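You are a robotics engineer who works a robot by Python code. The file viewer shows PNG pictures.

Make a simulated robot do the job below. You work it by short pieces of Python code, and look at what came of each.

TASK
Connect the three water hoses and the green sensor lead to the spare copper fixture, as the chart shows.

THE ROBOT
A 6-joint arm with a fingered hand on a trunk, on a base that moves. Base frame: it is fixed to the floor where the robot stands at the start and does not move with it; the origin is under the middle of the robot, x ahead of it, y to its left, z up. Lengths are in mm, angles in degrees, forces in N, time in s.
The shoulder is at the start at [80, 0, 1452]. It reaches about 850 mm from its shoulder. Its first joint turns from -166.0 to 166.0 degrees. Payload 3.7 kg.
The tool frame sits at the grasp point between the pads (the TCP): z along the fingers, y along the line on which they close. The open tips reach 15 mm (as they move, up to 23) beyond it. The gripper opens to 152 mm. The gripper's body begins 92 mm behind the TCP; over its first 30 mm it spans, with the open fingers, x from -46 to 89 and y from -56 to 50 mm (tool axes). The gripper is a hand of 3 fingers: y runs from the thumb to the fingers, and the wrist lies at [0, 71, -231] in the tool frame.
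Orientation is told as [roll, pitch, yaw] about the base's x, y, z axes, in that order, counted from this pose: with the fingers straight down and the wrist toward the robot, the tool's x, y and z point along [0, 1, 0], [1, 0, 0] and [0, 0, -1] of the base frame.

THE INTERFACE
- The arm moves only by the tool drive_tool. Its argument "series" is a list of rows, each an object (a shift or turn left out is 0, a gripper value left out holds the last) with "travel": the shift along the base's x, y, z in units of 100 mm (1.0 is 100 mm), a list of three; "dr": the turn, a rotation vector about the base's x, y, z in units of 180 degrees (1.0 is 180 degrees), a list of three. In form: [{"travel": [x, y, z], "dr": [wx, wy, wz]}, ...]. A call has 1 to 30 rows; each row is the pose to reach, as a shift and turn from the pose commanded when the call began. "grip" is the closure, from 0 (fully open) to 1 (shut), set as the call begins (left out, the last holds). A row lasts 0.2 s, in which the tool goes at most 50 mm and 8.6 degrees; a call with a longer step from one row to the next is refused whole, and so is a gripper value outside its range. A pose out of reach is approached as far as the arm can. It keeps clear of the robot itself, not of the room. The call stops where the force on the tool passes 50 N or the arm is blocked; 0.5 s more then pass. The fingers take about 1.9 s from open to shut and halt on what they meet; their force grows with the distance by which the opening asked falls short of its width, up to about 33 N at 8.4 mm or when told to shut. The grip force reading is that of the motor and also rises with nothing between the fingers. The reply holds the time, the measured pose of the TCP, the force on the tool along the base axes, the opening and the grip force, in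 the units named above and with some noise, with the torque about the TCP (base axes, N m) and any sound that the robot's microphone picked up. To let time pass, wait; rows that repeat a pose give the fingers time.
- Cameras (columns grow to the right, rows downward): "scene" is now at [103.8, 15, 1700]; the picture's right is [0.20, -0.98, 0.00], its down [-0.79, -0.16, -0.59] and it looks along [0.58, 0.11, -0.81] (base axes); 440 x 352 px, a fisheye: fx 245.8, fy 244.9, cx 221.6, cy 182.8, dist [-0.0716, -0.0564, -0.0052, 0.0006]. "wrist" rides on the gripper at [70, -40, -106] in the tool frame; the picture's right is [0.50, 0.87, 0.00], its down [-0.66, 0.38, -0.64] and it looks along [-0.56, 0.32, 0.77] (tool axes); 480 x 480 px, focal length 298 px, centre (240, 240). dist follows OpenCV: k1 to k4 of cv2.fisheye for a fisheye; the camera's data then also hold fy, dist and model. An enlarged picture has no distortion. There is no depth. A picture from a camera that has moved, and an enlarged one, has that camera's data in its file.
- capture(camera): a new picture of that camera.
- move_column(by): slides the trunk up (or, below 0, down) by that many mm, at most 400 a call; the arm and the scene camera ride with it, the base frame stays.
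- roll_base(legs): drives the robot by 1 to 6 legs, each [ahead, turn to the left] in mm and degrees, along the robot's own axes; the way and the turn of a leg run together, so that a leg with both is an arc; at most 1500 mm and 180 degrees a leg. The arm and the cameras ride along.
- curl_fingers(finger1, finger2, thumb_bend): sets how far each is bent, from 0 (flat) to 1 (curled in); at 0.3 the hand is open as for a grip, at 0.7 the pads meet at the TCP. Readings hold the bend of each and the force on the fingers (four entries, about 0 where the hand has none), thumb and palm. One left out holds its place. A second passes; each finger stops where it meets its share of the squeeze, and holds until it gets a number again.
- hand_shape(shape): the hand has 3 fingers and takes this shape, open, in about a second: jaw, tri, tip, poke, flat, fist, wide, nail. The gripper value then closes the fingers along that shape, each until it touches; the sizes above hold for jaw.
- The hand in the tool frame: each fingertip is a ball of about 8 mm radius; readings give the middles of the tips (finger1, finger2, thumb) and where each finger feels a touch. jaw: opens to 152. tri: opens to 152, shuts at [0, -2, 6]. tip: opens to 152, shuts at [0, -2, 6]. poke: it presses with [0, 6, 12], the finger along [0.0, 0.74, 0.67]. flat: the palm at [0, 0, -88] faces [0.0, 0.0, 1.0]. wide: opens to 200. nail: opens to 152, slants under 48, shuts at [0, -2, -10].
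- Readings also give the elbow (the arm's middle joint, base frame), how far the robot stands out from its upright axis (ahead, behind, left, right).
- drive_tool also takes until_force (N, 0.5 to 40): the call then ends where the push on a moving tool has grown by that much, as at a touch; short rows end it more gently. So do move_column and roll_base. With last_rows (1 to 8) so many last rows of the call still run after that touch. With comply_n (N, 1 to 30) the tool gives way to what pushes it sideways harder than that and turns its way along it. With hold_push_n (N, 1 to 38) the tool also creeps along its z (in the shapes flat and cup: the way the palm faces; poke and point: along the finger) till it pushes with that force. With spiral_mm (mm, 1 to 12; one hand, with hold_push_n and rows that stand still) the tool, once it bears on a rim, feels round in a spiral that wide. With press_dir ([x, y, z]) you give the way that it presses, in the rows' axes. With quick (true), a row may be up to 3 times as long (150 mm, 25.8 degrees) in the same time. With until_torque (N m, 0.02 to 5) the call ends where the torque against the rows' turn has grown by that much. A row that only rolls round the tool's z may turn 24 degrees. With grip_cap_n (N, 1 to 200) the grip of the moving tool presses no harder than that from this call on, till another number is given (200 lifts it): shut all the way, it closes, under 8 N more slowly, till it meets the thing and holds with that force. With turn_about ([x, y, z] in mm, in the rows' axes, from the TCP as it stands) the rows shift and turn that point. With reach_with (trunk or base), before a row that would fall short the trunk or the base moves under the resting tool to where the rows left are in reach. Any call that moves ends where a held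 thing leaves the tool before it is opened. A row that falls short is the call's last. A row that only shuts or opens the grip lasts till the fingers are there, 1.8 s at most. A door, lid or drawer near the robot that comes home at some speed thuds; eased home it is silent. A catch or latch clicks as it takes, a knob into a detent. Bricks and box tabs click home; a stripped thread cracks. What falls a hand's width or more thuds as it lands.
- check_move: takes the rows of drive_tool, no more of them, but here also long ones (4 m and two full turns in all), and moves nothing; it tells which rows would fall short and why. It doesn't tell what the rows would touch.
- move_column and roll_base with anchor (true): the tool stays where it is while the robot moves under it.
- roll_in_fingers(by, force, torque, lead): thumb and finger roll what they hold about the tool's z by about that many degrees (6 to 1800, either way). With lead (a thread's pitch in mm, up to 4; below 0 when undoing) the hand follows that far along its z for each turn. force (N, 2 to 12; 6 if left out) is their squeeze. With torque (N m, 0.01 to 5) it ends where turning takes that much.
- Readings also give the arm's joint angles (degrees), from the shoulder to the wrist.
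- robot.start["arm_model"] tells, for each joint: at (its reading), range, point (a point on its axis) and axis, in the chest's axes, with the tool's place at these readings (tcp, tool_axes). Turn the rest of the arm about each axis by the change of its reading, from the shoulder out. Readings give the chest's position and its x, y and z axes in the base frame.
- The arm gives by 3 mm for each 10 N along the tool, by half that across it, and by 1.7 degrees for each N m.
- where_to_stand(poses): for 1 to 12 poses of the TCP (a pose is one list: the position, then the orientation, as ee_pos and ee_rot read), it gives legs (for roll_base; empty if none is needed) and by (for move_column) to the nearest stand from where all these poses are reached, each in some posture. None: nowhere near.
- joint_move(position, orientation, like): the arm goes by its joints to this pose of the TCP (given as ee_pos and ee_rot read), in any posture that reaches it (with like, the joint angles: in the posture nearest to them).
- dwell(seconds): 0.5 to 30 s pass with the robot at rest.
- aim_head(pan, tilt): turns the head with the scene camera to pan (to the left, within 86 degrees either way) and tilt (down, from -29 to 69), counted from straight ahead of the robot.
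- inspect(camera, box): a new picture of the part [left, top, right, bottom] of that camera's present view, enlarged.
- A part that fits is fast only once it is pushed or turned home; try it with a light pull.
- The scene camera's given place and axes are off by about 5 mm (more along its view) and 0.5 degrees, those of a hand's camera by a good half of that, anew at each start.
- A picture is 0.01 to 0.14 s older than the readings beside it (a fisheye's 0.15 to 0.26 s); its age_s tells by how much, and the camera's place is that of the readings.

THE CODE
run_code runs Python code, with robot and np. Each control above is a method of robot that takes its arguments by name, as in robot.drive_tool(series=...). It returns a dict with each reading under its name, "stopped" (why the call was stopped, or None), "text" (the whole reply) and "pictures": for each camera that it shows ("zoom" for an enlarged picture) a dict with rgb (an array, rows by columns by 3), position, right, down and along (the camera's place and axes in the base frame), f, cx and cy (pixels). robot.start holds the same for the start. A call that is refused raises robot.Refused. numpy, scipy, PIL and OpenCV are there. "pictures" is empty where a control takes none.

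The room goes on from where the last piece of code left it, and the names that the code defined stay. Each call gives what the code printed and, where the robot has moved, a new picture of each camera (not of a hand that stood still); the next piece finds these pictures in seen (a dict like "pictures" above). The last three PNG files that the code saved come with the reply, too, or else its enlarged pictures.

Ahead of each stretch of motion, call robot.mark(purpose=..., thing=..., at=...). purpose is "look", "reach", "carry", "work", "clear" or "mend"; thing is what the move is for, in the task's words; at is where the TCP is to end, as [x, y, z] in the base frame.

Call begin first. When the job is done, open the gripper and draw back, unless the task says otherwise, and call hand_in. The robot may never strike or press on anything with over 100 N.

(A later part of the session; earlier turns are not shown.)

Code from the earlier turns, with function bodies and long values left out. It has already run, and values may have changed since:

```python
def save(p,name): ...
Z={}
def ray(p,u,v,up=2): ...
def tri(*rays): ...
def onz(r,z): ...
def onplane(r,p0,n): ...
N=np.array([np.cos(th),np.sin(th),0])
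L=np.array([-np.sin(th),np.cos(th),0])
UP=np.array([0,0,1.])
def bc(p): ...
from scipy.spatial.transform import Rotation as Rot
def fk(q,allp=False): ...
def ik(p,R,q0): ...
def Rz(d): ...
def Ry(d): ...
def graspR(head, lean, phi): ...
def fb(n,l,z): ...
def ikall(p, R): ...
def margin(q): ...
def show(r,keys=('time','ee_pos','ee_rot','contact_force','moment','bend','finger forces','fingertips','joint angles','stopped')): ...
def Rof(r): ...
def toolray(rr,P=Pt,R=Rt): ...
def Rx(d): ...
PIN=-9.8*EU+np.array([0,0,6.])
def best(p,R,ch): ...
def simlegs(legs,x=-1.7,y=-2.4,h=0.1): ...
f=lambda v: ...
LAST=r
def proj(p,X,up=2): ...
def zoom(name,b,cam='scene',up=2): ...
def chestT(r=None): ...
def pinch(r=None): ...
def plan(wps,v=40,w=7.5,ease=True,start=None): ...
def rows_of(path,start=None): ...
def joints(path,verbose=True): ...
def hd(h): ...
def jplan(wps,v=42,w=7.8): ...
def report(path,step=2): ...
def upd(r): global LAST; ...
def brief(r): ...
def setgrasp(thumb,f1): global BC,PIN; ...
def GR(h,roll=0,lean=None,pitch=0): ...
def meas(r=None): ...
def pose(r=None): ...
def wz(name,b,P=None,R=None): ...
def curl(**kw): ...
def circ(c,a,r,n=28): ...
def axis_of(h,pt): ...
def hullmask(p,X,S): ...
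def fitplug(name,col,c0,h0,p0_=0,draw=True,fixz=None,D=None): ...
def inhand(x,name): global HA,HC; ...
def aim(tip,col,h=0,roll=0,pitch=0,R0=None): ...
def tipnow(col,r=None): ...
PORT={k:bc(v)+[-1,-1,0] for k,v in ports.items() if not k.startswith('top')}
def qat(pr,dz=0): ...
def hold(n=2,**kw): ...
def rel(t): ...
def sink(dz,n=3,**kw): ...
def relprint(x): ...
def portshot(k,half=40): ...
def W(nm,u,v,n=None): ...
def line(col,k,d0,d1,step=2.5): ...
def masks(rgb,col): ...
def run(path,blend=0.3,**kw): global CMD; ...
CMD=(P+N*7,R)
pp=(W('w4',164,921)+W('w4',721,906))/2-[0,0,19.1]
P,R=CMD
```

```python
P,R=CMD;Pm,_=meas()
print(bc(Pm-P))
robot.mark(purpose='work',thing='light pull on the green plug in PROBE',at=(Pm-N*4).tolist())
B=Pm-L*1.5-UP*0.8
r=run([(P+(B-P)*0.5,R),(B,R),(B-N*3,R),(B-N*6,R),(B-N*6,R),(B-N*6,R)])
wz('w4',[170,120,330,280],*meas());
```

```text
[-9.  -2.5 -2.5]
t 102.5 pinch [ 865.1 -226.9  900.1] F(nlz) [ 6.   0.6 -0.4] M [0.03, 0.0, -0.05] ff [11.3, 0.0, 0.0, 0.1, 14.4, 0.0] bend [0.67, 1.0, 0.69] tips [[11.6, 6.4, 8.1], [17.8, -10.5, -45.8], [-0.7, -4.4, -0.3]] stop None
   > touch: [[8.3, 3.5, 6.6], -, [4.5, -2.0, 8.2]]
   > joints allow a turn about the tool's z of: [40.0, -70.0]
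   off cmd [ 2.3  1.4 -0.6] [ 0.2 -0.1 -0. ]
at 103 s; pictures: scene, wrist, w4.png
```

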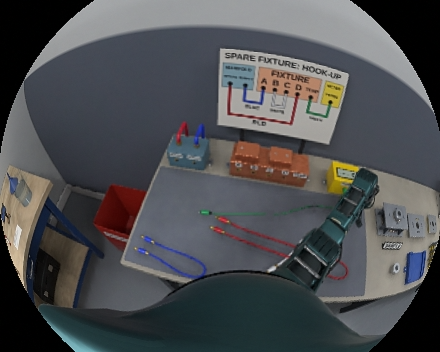

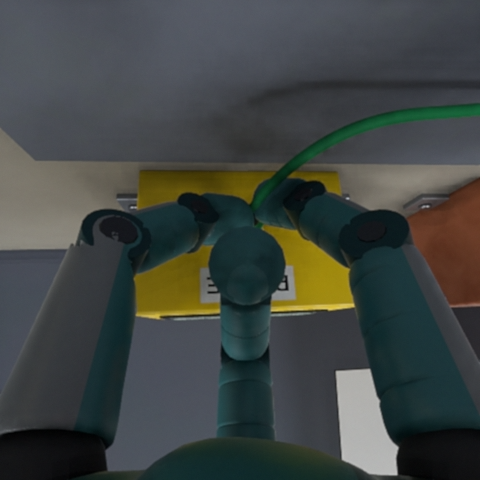

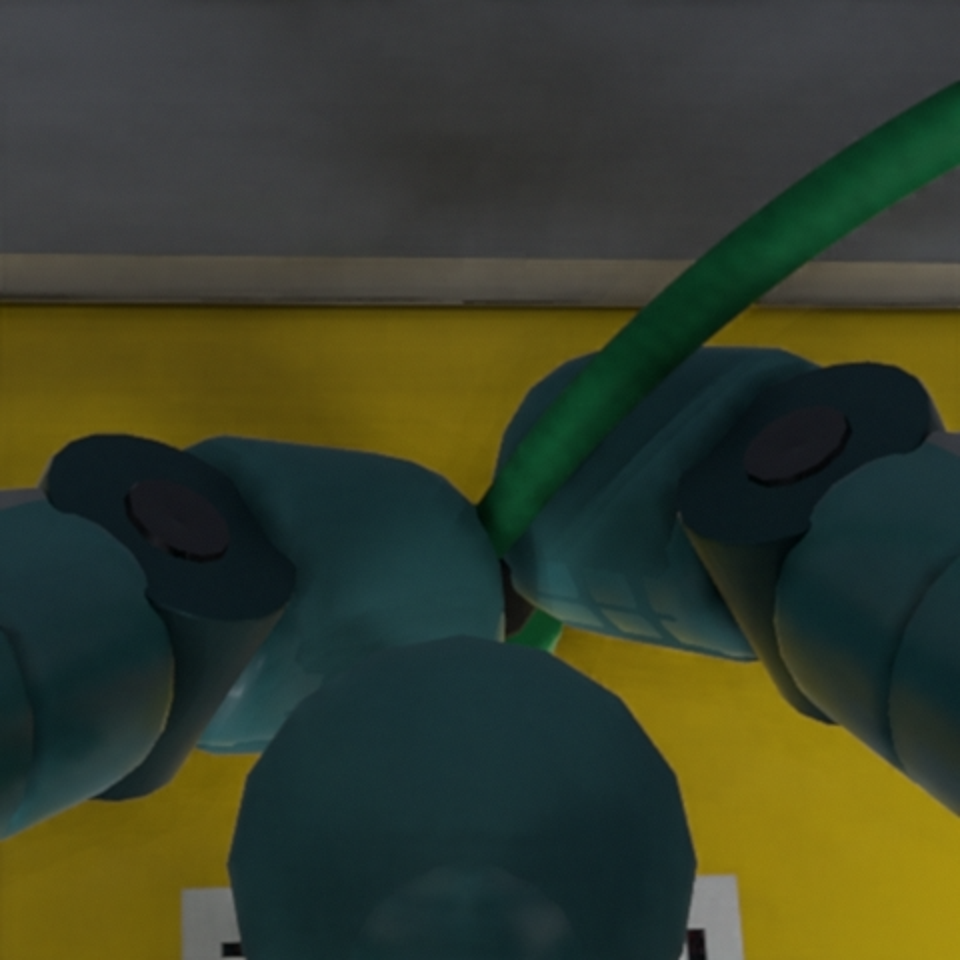

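```python
robot.mark(purpose='clear',thing='green plug in PROBE',at=(CMD[0]+UP*40-N*20).tolist())
r=curl(finger1=0.615,thumb_bend=0.6)
zoom('s1',[185,190,245,250]);zoom('s2',[130,150,370,320]);
```

```text
t 103.6 pinch [ 862.8 -227.3  901.1] F(nlz) [1.5 0.5 0.1] M [0.02, 0.02, -0.01] ff [0.0, 0.1, 0.0, 0.0, 0.1, 0.0] bend [0.61, 1.0, 0.61] tips [[22.3, 13.2, 6.1], [17.8, -10.5, -45.8], [0.1, -21.7, 1.0]] stop None
at 104 s; pictures: scene, wrist, s1.png, s2.png
```

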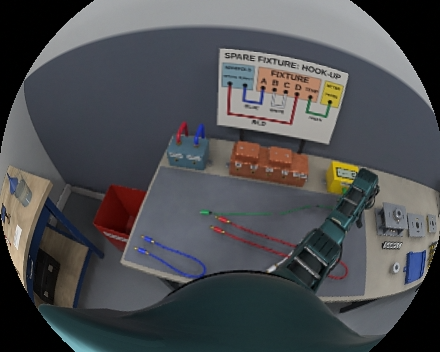

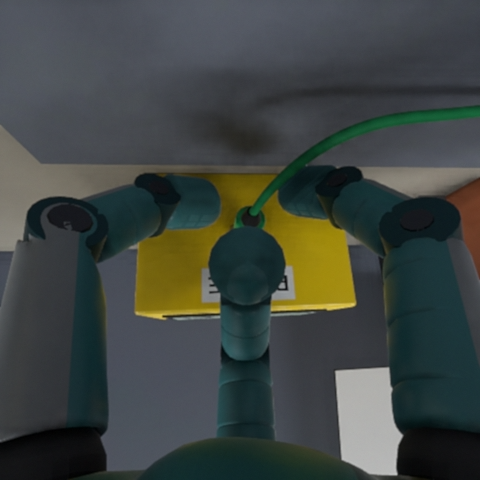

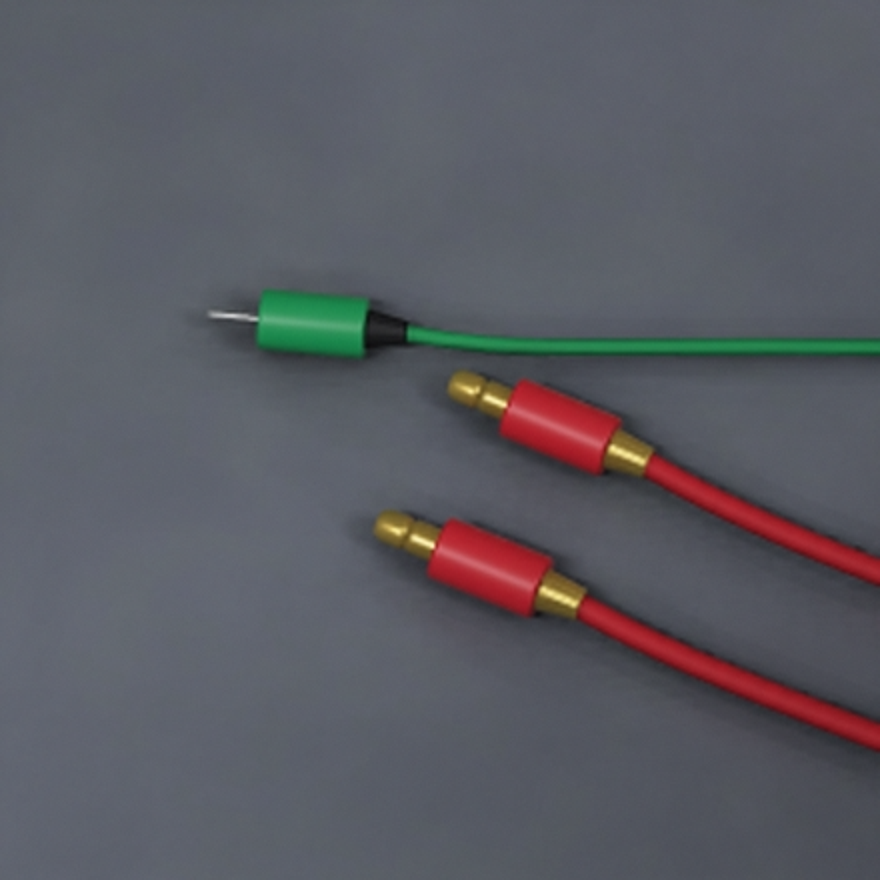

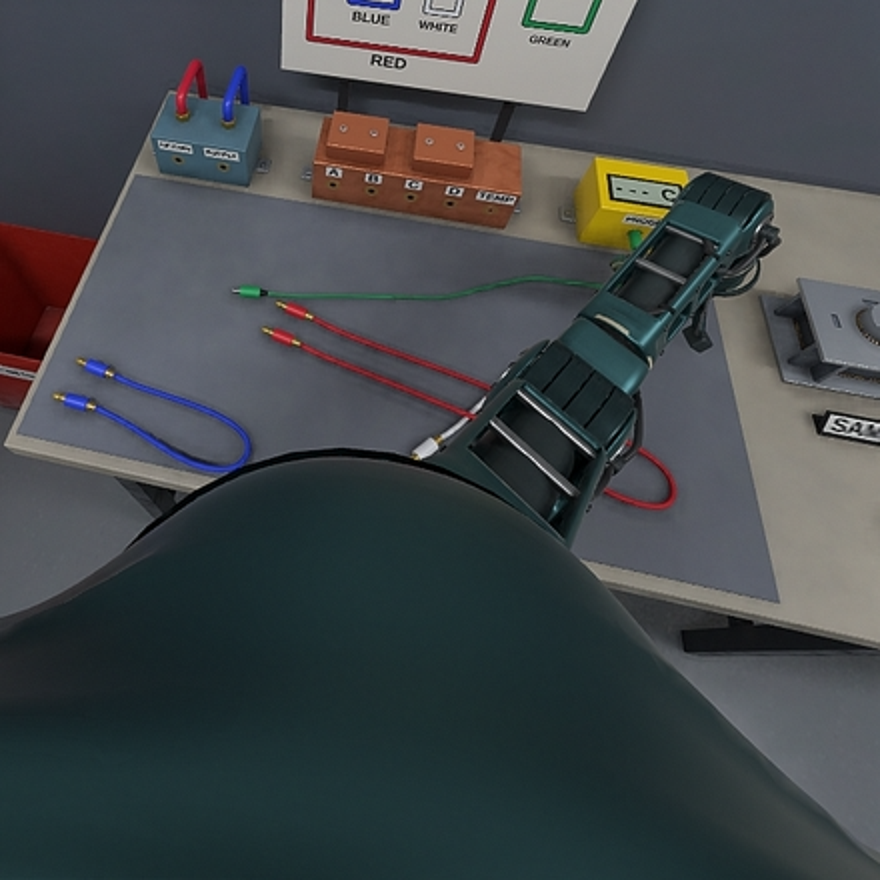

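```python
SB=np.array([-4,-6.5,0])
def sceneplug(nm,tip,fr,re,tl,z=872):
    Pp=np.array([bc(onz(ray(nm,u,v),z))+SB for u,v in (tip,fr,re,tl)]);a=Pp[0]-Pp[3]
    c=(Pp[1]+Pp[2])/2;h=np.degrees(np.arctan2(a[1],a[0]));print(c,round(h,1),np.linalg.norm(np.diff(Pp,axis=0),axis=1));return fb(*c),h
c,h=sceneplug('s1',(208,315),(260,320),(367,328),(408,332))
sceneplug('s1',(449,382),(510,405),(612,445),(650,462));sceneplug('s1',(376,523),(438,545),(543,587),(584,603))
CMD=meas()
LEAN=36
setgrasp([-0.4,-18.8,0.9],[15.1,8.8,7.0])
def gpose(c,h,dz): 
    t=np.array(c)-hd(h)*4.5+hd(h-90)*0.5;t[2]=873+dz;return t,GR(h)
p0_=pinch()
path=plan([(p0_+UP*28-N*8,CMD[1]),(fb(820,-120,955),GR(15)),(fb(770,130,945),GR(75)),(gpose(c,h,35)[0]-hd(h)*15,GR(h)),gpose(c,h,16)],v=45,w=8)
qs=joints(path);report(path,3)
```

```text
[731.1 265.3 872. ] 96.4 [12.9 26.4 10.1]
[716.6 200.6 872. ] 77.9 [16.  26.6 10. ]
[677.4 209.3 872. ] 79.3 [15.7 26.8 10.3]
rows 16 min margin 12.3 max step [ 5.  4.  0. 11.  6.  7.  8.] end [  -4.   19.    0.   99.   15.  -94. -143.]
[ 857.6 -227.8  922.6] cam [ 736.6 -239.1  974.5]
[ 819.7 -118.9  955. ] cam [ 707.5 -171.1 1001.3]
[798.8 -18.6 953.5] cam [ 716.9 -111.4  999.7]
[782.3  75.3 948.8] cam [744.5 -42.6 995.1]
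[750.9 188.1 933.6] cam [761.8  64.8 979.9]
[732.1 260.9 889. ] cam [766.3 141.9 935.3]
[732.1 260.9 889. ] cam [766.3 141.9 935.3]
at 104 s; pictures: none, as the robot has not moved
```

```python
robot.mark(purpose='reach',thing='second plug of the green sensor lead',at=(gpose(c,h,0)[0]-GR(h)@PIN).tolist())
r=run(path)
wz('w3',[170,100,330,260])
x=fitplug('w3','g',c,h);relprint(x)
zoom('s1',[320,165,360,205]);
```

```text
t 107.3 pinch [732.7 260.  888.5] F(nlz) [0.4 0.3 0. ] M [-0.04, 0.01, 0.04] ff [0.1, 0.1, 0.0, 0.0, 0.0, 0.0] bend [0.61, 1.0, 0.61] tips [[22.3, 13.2, 6.1], [17.8, -10.5, -45.8], [0.1, -21.7, 1.0]] stop None
   > joints allow a turn about the tool's z of: [40.0, -30.0]
   off cmd [ 0.5 -0.8 -0.5] [-0.4 -0.1  0.1]
fit centre [733.6 266.1 872.8] head 95.4 pitch 0.1 loss 5738
tips rel plug [array([-10.4,  24.9,  15.5]), array([-43.2,  -8. ,  48.8]), array([ -6.2, -16.5,  14.5])]
at 107 s; pictures: scene, wrist, w3.png, s1.png
```

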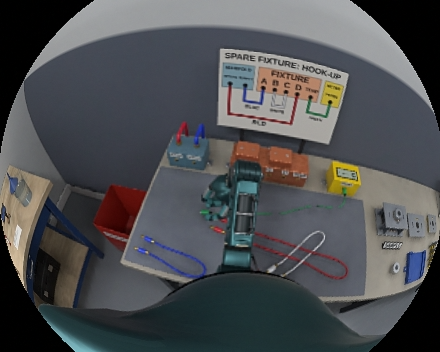

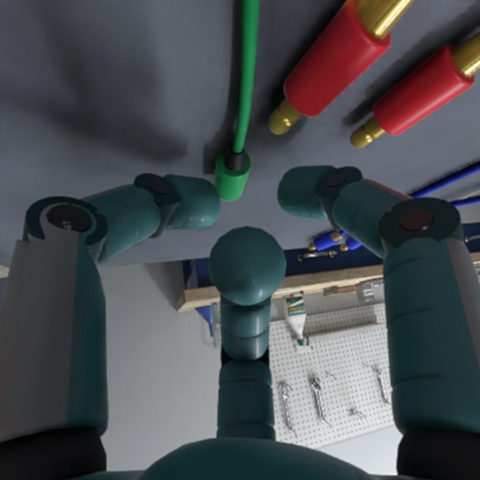

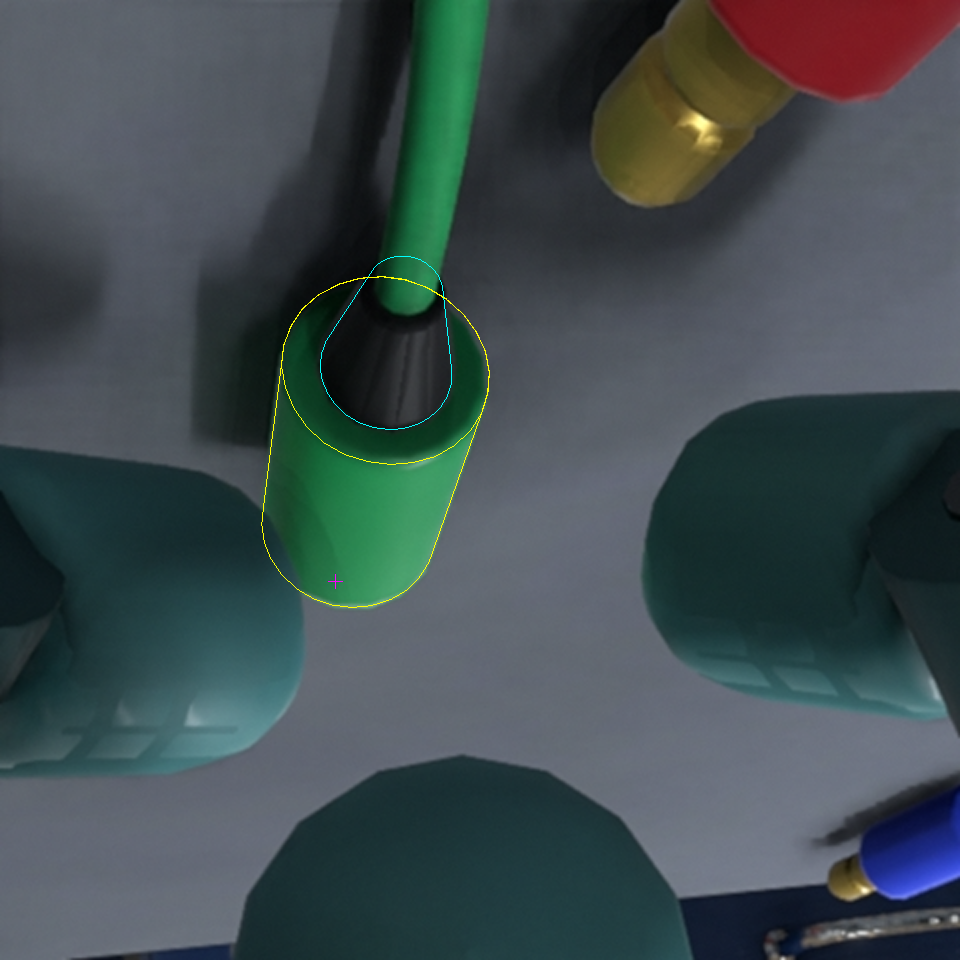

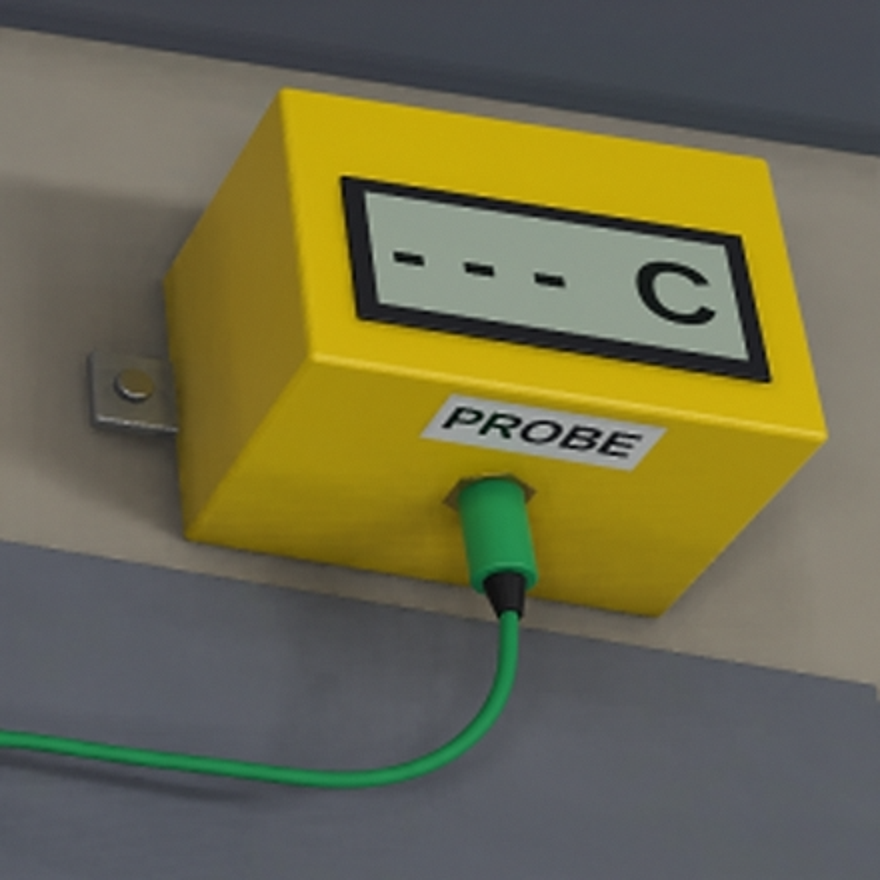

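```python
def pick(x,col,f1=0.71):
    t,R=gpose(x[:3],x[3],0)
    r=run(plan([(t+[0,0,5],R),(t+[0,0,-3],R)],v=4,w=4,ease=False),until_force=2)
    r=curl(finger1=f1)
    return r
r=pick(x,'g')
wz('w4',[170,120,330,280])
x=fitplug('w4','g',x[:3],x[3]-10);relprint(x);inhand(x,'w4')
```

```text
t 109.0 pinch [734.3 260.1 873.9] F(nlz) [0.2 0.6 1.2] M [0.01, 0.0, -0.01] ff [0.4, 0.1, 0.1, 0.0, 0.0, 0.0] bend [0.61, 1.0, 0.61] tips [[22.3, 13.2, 6.1], [17.8, -10.5, -45.8], [0.1, -20.1, 0.0]] stop stopped in row 5: the force on the tool changed by as much as was asked; the commanded pose now lies on the row's line, as far along as the tool got
   > touch: [[22.8, 7.6, 16.1], -, -]
   > joints allow a turn about the tool's z of: [50.0, -30.0]
   > stopped in row 5: the force on the tool changed by as much as was asked; the commanded pose now lies on the row's line, as far along as the tool got
   off cmd [-0.2 -1.6  4. ] [0.1 0.1 0. ]
t 109.8 pinch [734.1 260.1 873.5] F(nlz) [ 0.1 -0.1  0.2] M [0.01, 0.02, -0.01] ff [0.0, 0.0, 0.0, 0.1, 0.1, 0.0] bend [0.66, 1.0, 0.61] tips [[12.8, 7.1, 8.1], [17.8, -10.5, -45.8], [0.2, -21.5, 0.6]] stop None
fit centre [735.3 265.3 873. ] head 94.8 pitch 0.6 loss 5412
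tips rel plug [array([-3.3, 15.2,  0.4]), array([-42.9,  -8.1,  33.6]), array([ -6.3, -16.8,  -0.3])]
in hand: off [ 5.  -1.5 -0.9] yaw -0.6 pitch 0.4
at 110 s; pictures: scene, wrist, w4.png
```

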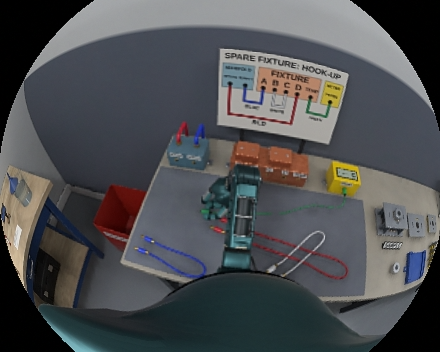

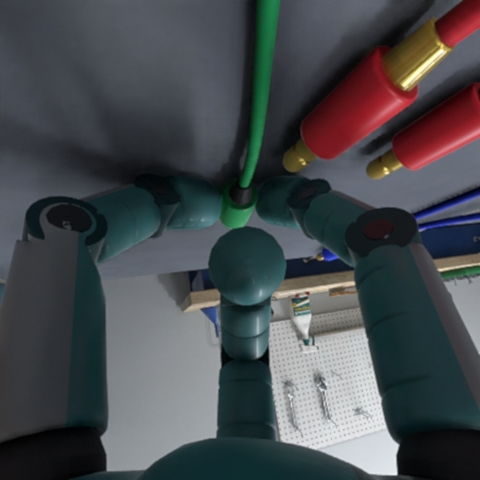

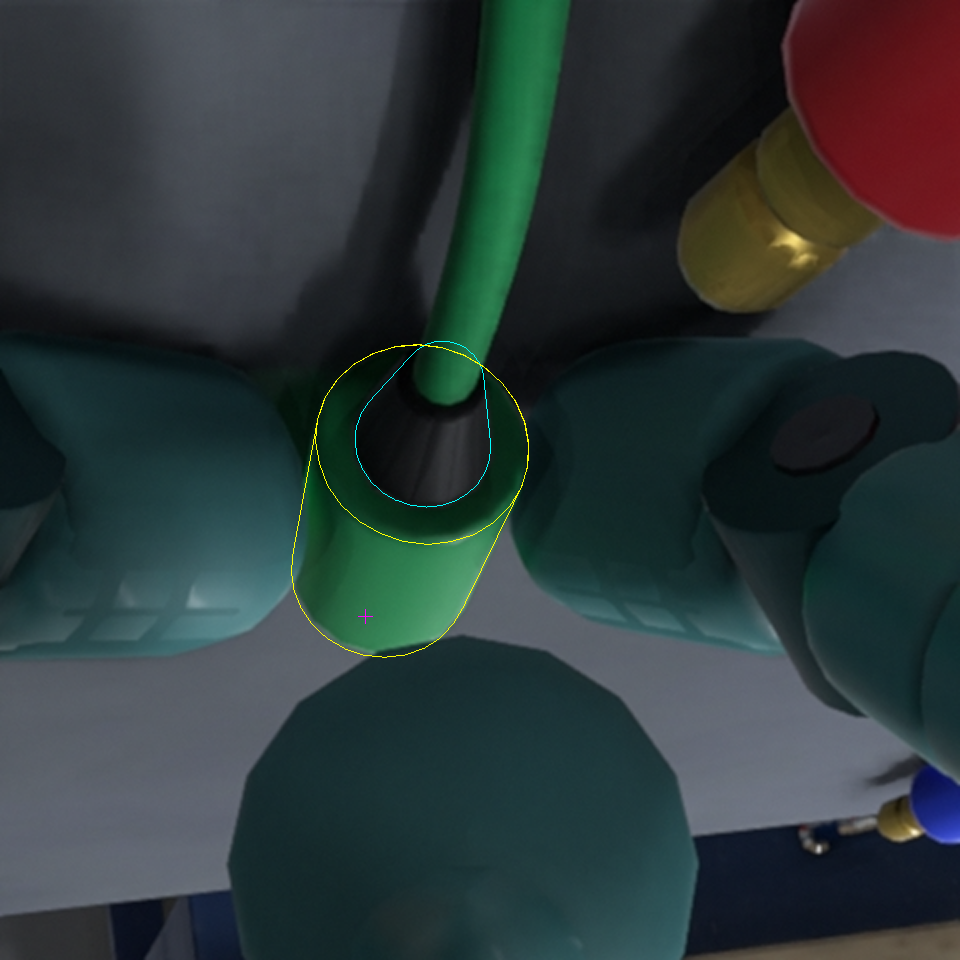

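```python
r=curl(finger1=0.71,thumb_bend=0.615)
wz('w4',[170,120,330,280])
x=fitplug('w4','g',x[:3],x[3]-5);relprint(x);inhand(x,'w4')
```

```text
t 110.9 pinch [734.2 260.1 873.6] F(nlz) [-0.1 -0.   0. ] M [-0.03, -0.01, 0.01] ff [11.5, 0.0, 0.0, 0.0, 12.0, 0.0] bend [0.71, 1.0, 0.6] tips [[6.3, 3.3, 5.1], [17.8, -10.5, -45.8], [0.5, -19.8, -2.3]] stop None
   > touch: [[5.1, -2.3, 4.5], -, [2.5, -15.6, 1.7]]
fit centre [740.8 263.9 875.7] head 80.5 pitch -0.1 loss 5080
tips rel plug [array([-2.7, 13.4,  1.3]), array([-39.5, -12.9,  30.9]), array([ -3.1, -11.5,  -0.1])]
in hand: off [ 3.2 -6.8  1.8] yaw -14.9 pitch -0.2
at 111 s; pictures: scene, wrist, w4.png
```

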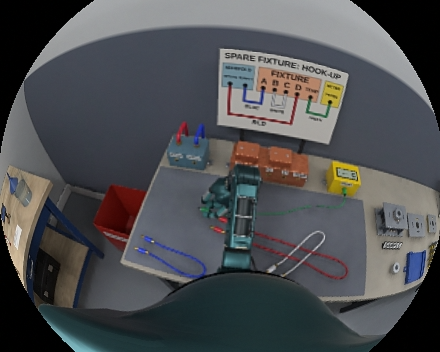

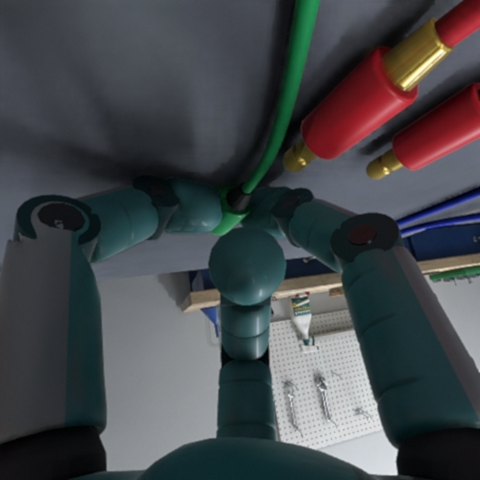

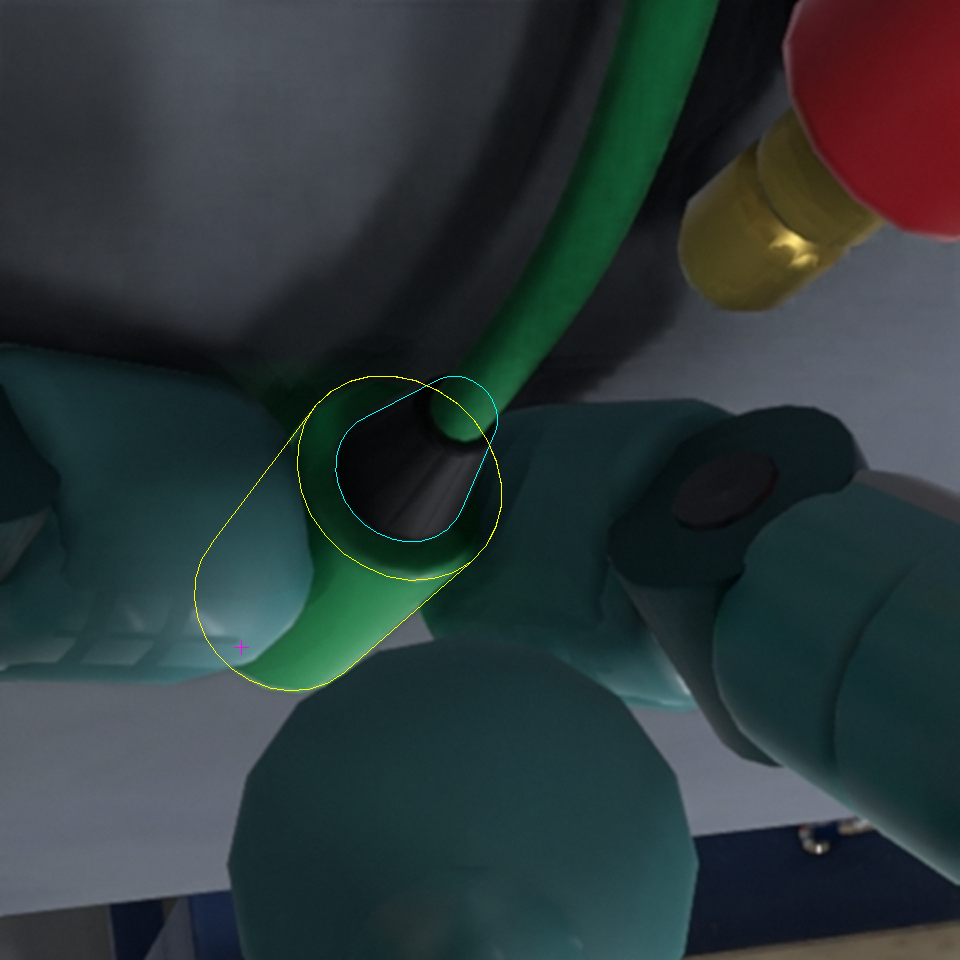

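```python
PORT['TEMP']=np.array([906,-32.0,902.2])
pt=fb(*PORT['TEMP'])
end=aim(pt-N*10,'g',roll=-4)
robot.mark(purpose='carry',thing='green sensor lead to TEMP',at=(end[0]-end[1]@PIN).tolist())
p0_=pinch()
path=plan([(p0_+UP*25+N*12,GR(85)),(fb(800,190,920),GR(45)),(fb(830,60,918),GR(20)),(end[0]-N*18+L*10+UP*4,end[1]),end],v=36,w=7)
joints(path);report(path,3)
r=run(path)
wz('w4',[170,120,330,280])
x=fitplug('w4','g',CMD[0]+CMD[1]@HC,0,0);relprint(x);print('tip',bc(x[:3]+axis_of(x[3],x[4])*25))
wz('w5',[105,110,345,350]);
```

```text
rows 16 min margin 16.8 max step [3. 2. 0. 5. 3. 3. 7.] end [ 20.  28.   0.  86. -15. -86. -92.]
[738.  260.8 883.6] cam [763.2 139.6 929.7]
[763.4 248.7 910.1] cam [745.3 126.2 956.3]
[790.6 207.5 919.3] cam [731.6  98.7 965.6]
[816.  130.8 919.5] cam [723.9  48.1 965.7]
[834.7  29.3 914.7] cam [725.1 -27.3 962.1]
[866.2 -26.4 900. ] cam [753.5 -74.6 949.3]
[866.2 -26.4 900. ] cam [753.5 -74.6 949.3]
t 114.7 pinch [864.1 -25.9 899.3] F(nlz) [-0.1  1.  -0.3] M [0.01, 0.0, -0.02] ff [9.4, 0.0, 0.0, 0.0, 9.7, 0.0] bend [0.7, 1.0, 0.61] tips [[7.1, 3.1, 7.4], [17.8, -10.5, -45.8], [0.1, -18.1, -0.7]] stop None
   > touch: [[6.5, -1.3, 7.1], -, [2.9, -14.1, 2.8]]
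   > joints allow a turn about the tool's z of: [60.0, -70.0]
   off cmd [-2.1  0.4 -0.7] [-0.1 -0.  -0.2]
fit centre [874.7 -29.4 899.4] head 1.0 pitch 1.3 loss 1965
tips rel plug [array([-6.4, 11.7,  0.6]), array([-43.3, -12.3,  34.2]), array([ -6.3, -11.9,   2.9])]
tip [899.7 -29.  900. ]
at 115 s; pictures: scene, wrist, w4.png, w5.png
```

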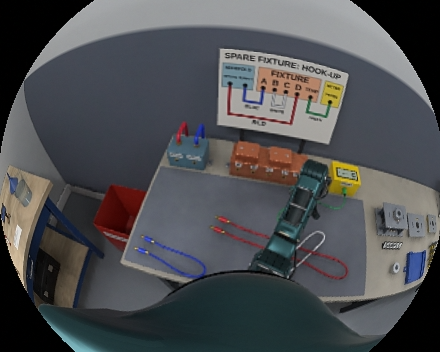

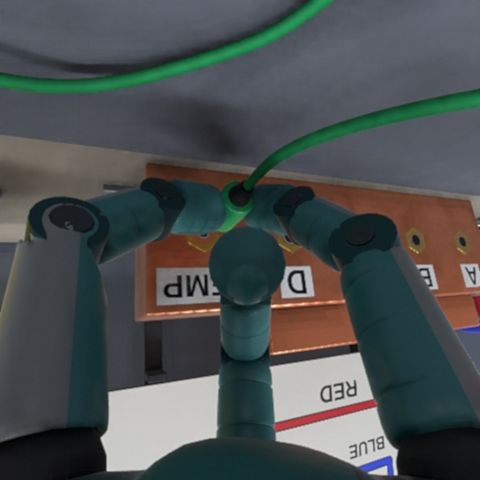

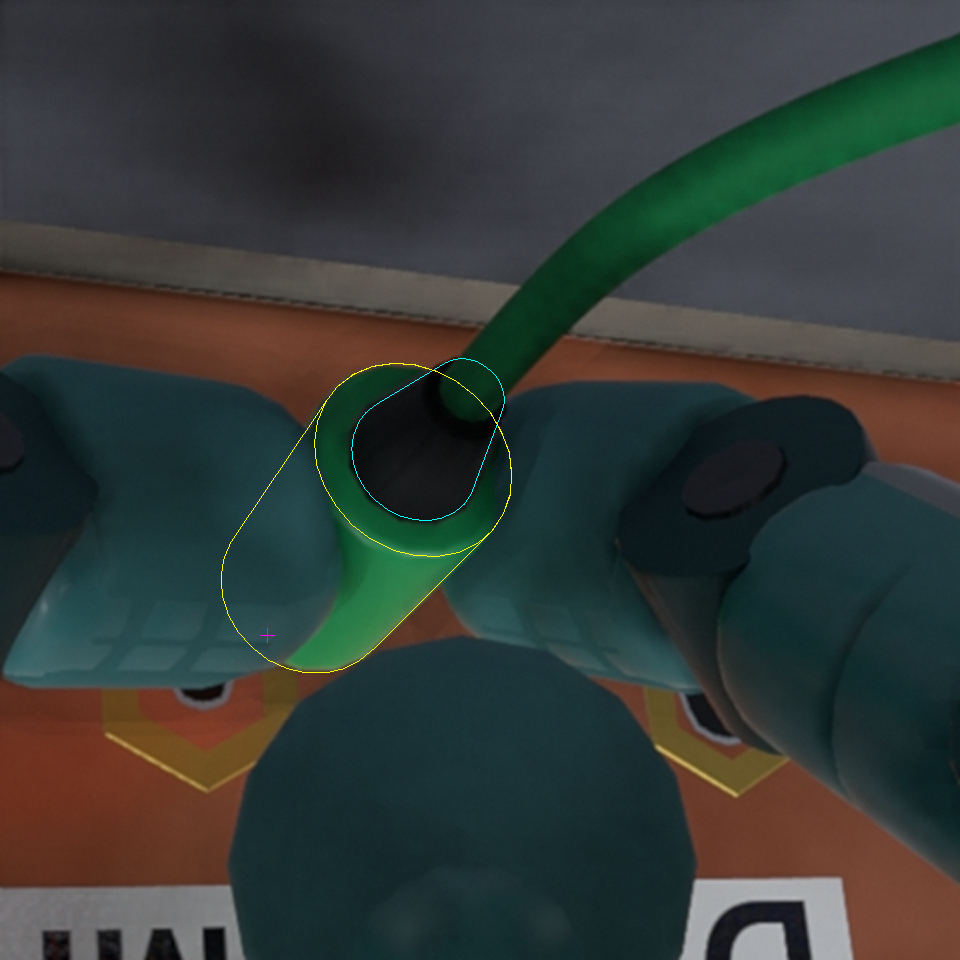

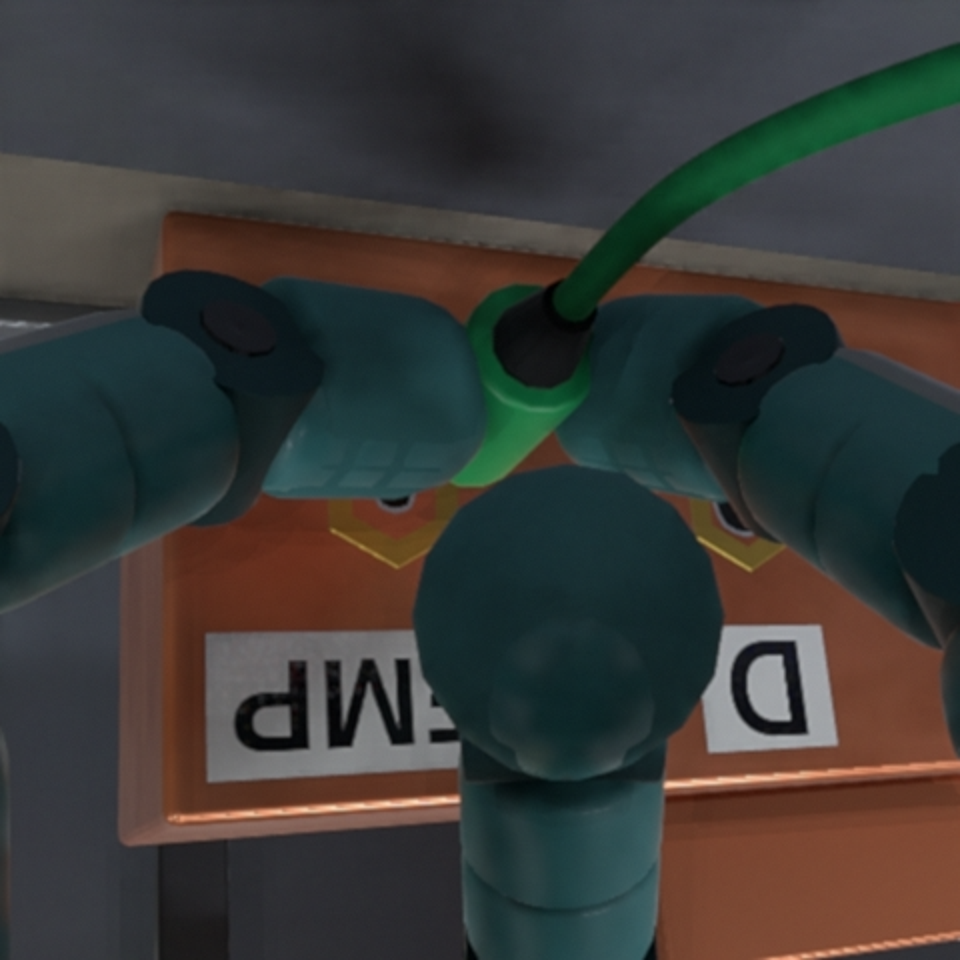

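```python
for n in (904,906,908):
    a_=W('w4',207,791,n);b_=W('w4',737,796,n);print(n,a_-[0,0,10.45],b_-[0,0,10.45],(b_-a_)[1].round(2),W('w4',203,709,n)-[0,0,2.9])
wz('w6',[400,215,480,295]);
```

```text
904 [904.  -34.1 902.8] [904.   20.5 902.8] 54.51 [904.  -34.1 902.8]
906 [906.  -33.5 902.3] [906.   21.7 902.3] 55.24 [906.  -33.5 902.2]
908 [908.  -32.9 901.8] [908.   23.  901.9] 55.96 [908.  -32.9 901.6]
at 115 s; pictures: w6.png
```

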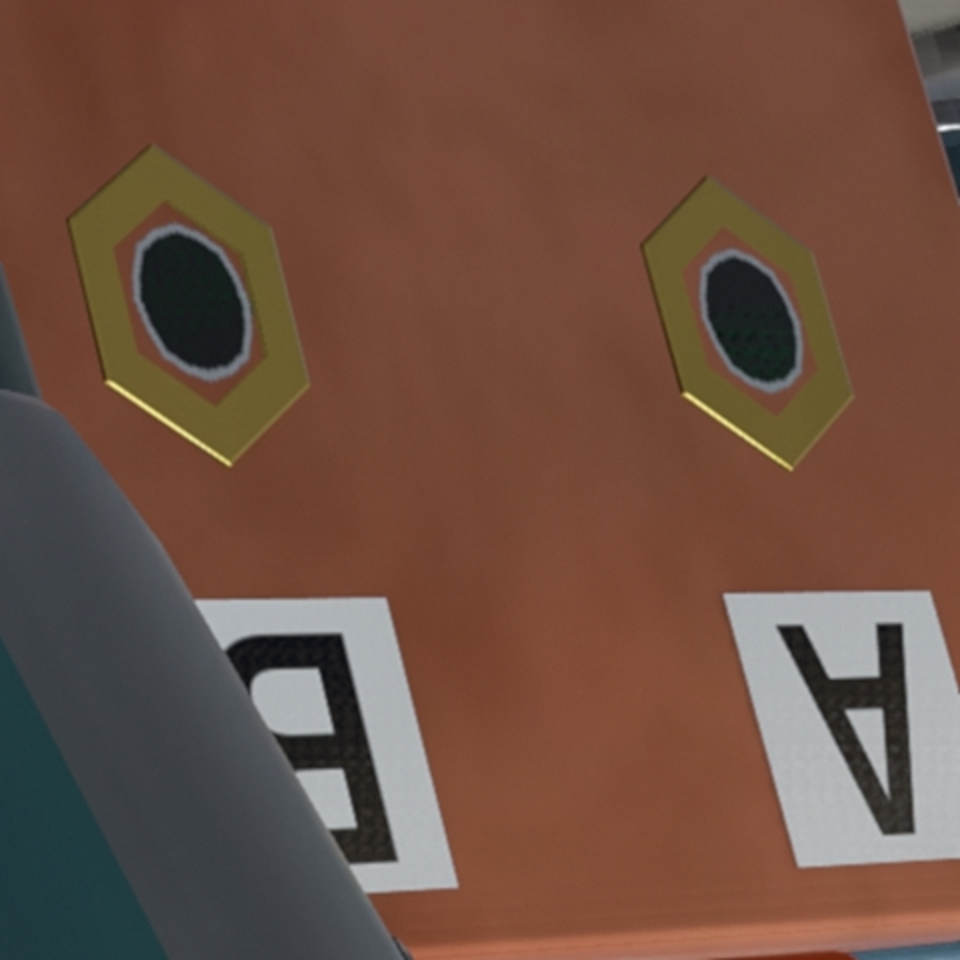

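```python
print(W('w6',192,302),W('w6',751,322),W('w6',213,380)-W('w6',192,302),W('w6',387,598)-W('w6',192,302))
PORT['TEMP']=np.array([905.7,-33.6,902.3])
vd=x[:3]-Z['w4']['position'];vd/=np.linalg.norm(vd);x[:3]-=vd*1.0
inhand(x,'w4')
def slide(k,col,depths,**kw):
    pt=fb(*PORT[k]);p,R=aim(pt,col,R0=CMD[1]);P=p-R@PIN
    return run([(P+N*d,R) for d in depths],**kw)
robot.mark(purpose='work',thing='green sensor lead into TEMP',at=(CMD[0]+N*18).tolist())
r=slide('TEMP','g',(-4,-3,-1,1,3,5,7,8.5),until_force=8)
wz('w4',[170,120,330,280],*meas())
x=fitplug('w4','g',CMD[0]+CMD[1]@HC,0,0);relprint(x);print('tip',bc(x[:3]+axis_of(x[3],x[4])*25))
```

```text
[906.  131.1 902.4] [906.  185.3 902.5] [0.  0.2 5.1] [ 0.  11.2 19. ]
in hand: off [ 7.1 -5.5 -0.4] yaw -13.9 pitch 1.2
t 116.8 pinch [880.3 -28.7 901.8] F(nlz) [-4.8 -0.1  1.2] M [-0.02, 0.01, -0.07] ff [9.8, 0.2, 0.0, 0.0, 10.6, 0.1] bend [0.7, 1.0, 0.61] tips [[7.1, 3.1, 7.4], [17.8, -10.5, -45.8], [0.1, -18.1, -0.7]] stop None
   > touch: [[6.2, -1.5, 7.1], -, [2.9, -14.5, 2.8]]
   > joints allow a turn about the tool's z of: [270.0, -70.0]
   off cmd [-0.7  1.3 -0.8] [-0.2  0.3  0.1]
fit centre [888.  -31.9 901.9] head -0.8 pitch 2.7 loss 2432
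tips rel plug [array([-4.4, 10.3,  0.8]), array([-39.3, -14.2,  35.3]), array([ -4. , -13.3,   3. ])]
tip [913.  -32.3 903.1]
at 117 s; pictures: scene, wrist, w4.png
```

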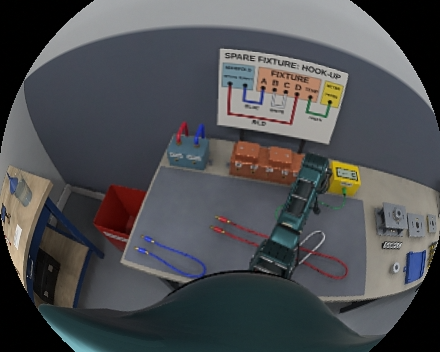

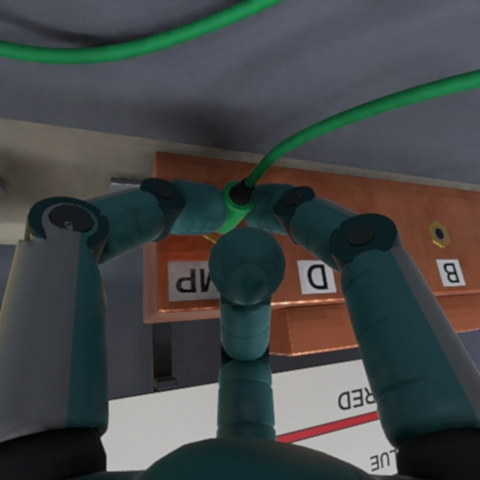

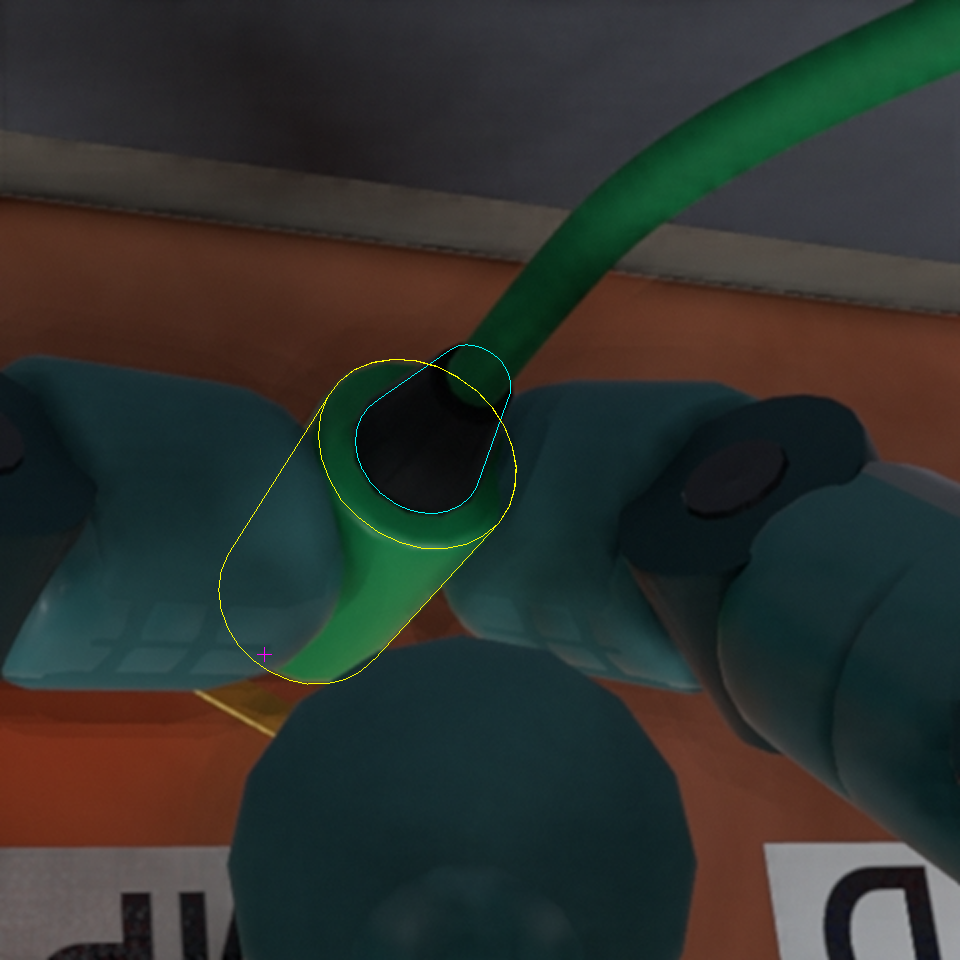

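```python
brief(LAST)
wz('w5',[150,90,350,290])
```

```text
t 116.8 pinch [880.3 -28.7 901.8] F(nlz) [-4.8 -0.1  1.2] M [-0.02, 0.01, -0.07] ff [9.8, 0.2, 0.0, 0.0, 10.6, 0.1] bend [0.7, 1.0, 0.61] tips [[7.1, 3.1, 7.4], [17.8, -10.5, -45.8], [0.1, -18.1, -0.7]] stop None
   > touch: [[6.2, -1.5, 7.1], -, [2.9, -14.5, 2.8]]
   > joints allow a turn about the tool's z of: [270.0, -70.0]
at 117 s; pictures: w5.png
```

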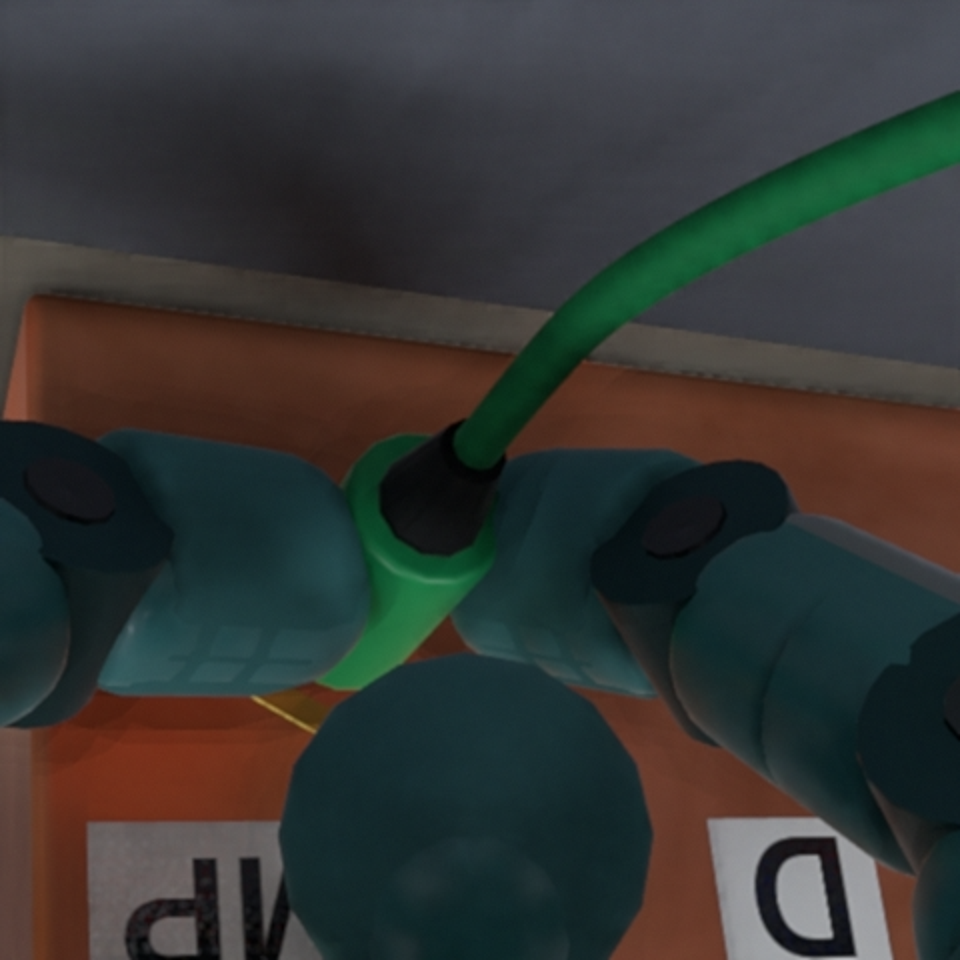

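```python
robot.mark(purpose='work',thing='green sensor lead plug into TEMP',at=list(CMD[0]+N*13))
P,R=CMD
print(bc(P-meas()[0]))
r=run([(P+N*d+UP*u,R) for d,u in ((2,1),(4,1.7),(6,2.2),(8,2.7),(10,3.1),(12,3.5),(13,3.7))],until_force=18)
print(r['text'][:400])
wz('w5',[150,90,350,290],*meas())
x=fitplug('w5','g',fb(892,-32.5,902),0)
```

```text
[ 0.7 -1.3  0.8]
t 118.7 pinch [889.8 -28.9 903.2] F(nlz) [-8.  -0.  -0.2] M [-0.06, 0.11, -0.07] ff [9.2, 0.0, 0.1, 0.1, 9.7, 0.0] bend [0.7, 1.0, 0.61] tips [[7.1, 3.1, 7.4], [17.8, -10.5, -45.8], [0.0, -19.1, -0.4]] stop None
   > touch: [[6.9, -1.9, 6.6], -, [5.2, -15.9, 7.0]]
   > joints allow a turn about the tool's z of: [270.0, -70.0]
   off cmd [-4.1  1.1 -3.1] [-0.2  0.7  0.1]
time: 118.7
ee_pos: [885.0, 134.8, 911.4]
ee_rot: [-27.1, -20.6, 94.5]
contact_force: [-7.9, -1.5, -0.2]
moment: [-0.06, 0.11, -0.07]
gripper_width: 10.4
grasp_force: 9.7
shape: fingers
bend: [0.7, 1.0, 0.61]
finger forces: [9.2, 0.0, 0.1, 0.1, 9.7, 0.0]
fingertips: [[7.1, 3.1, 7.4], [17.8, -10.5, -45.8], [0.0, -19.1, -0.4]]
touch: [[6.9, -1.9, 6.6], -, [5.2, -15.9, 7.0]]
joint angles: [18.5, 33.9
fit centre [887.6 -32.  901.6] head -1.2 pitch -1.0 loss 2088
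at 119 s; pictures: scene, wrist, w5.png
```

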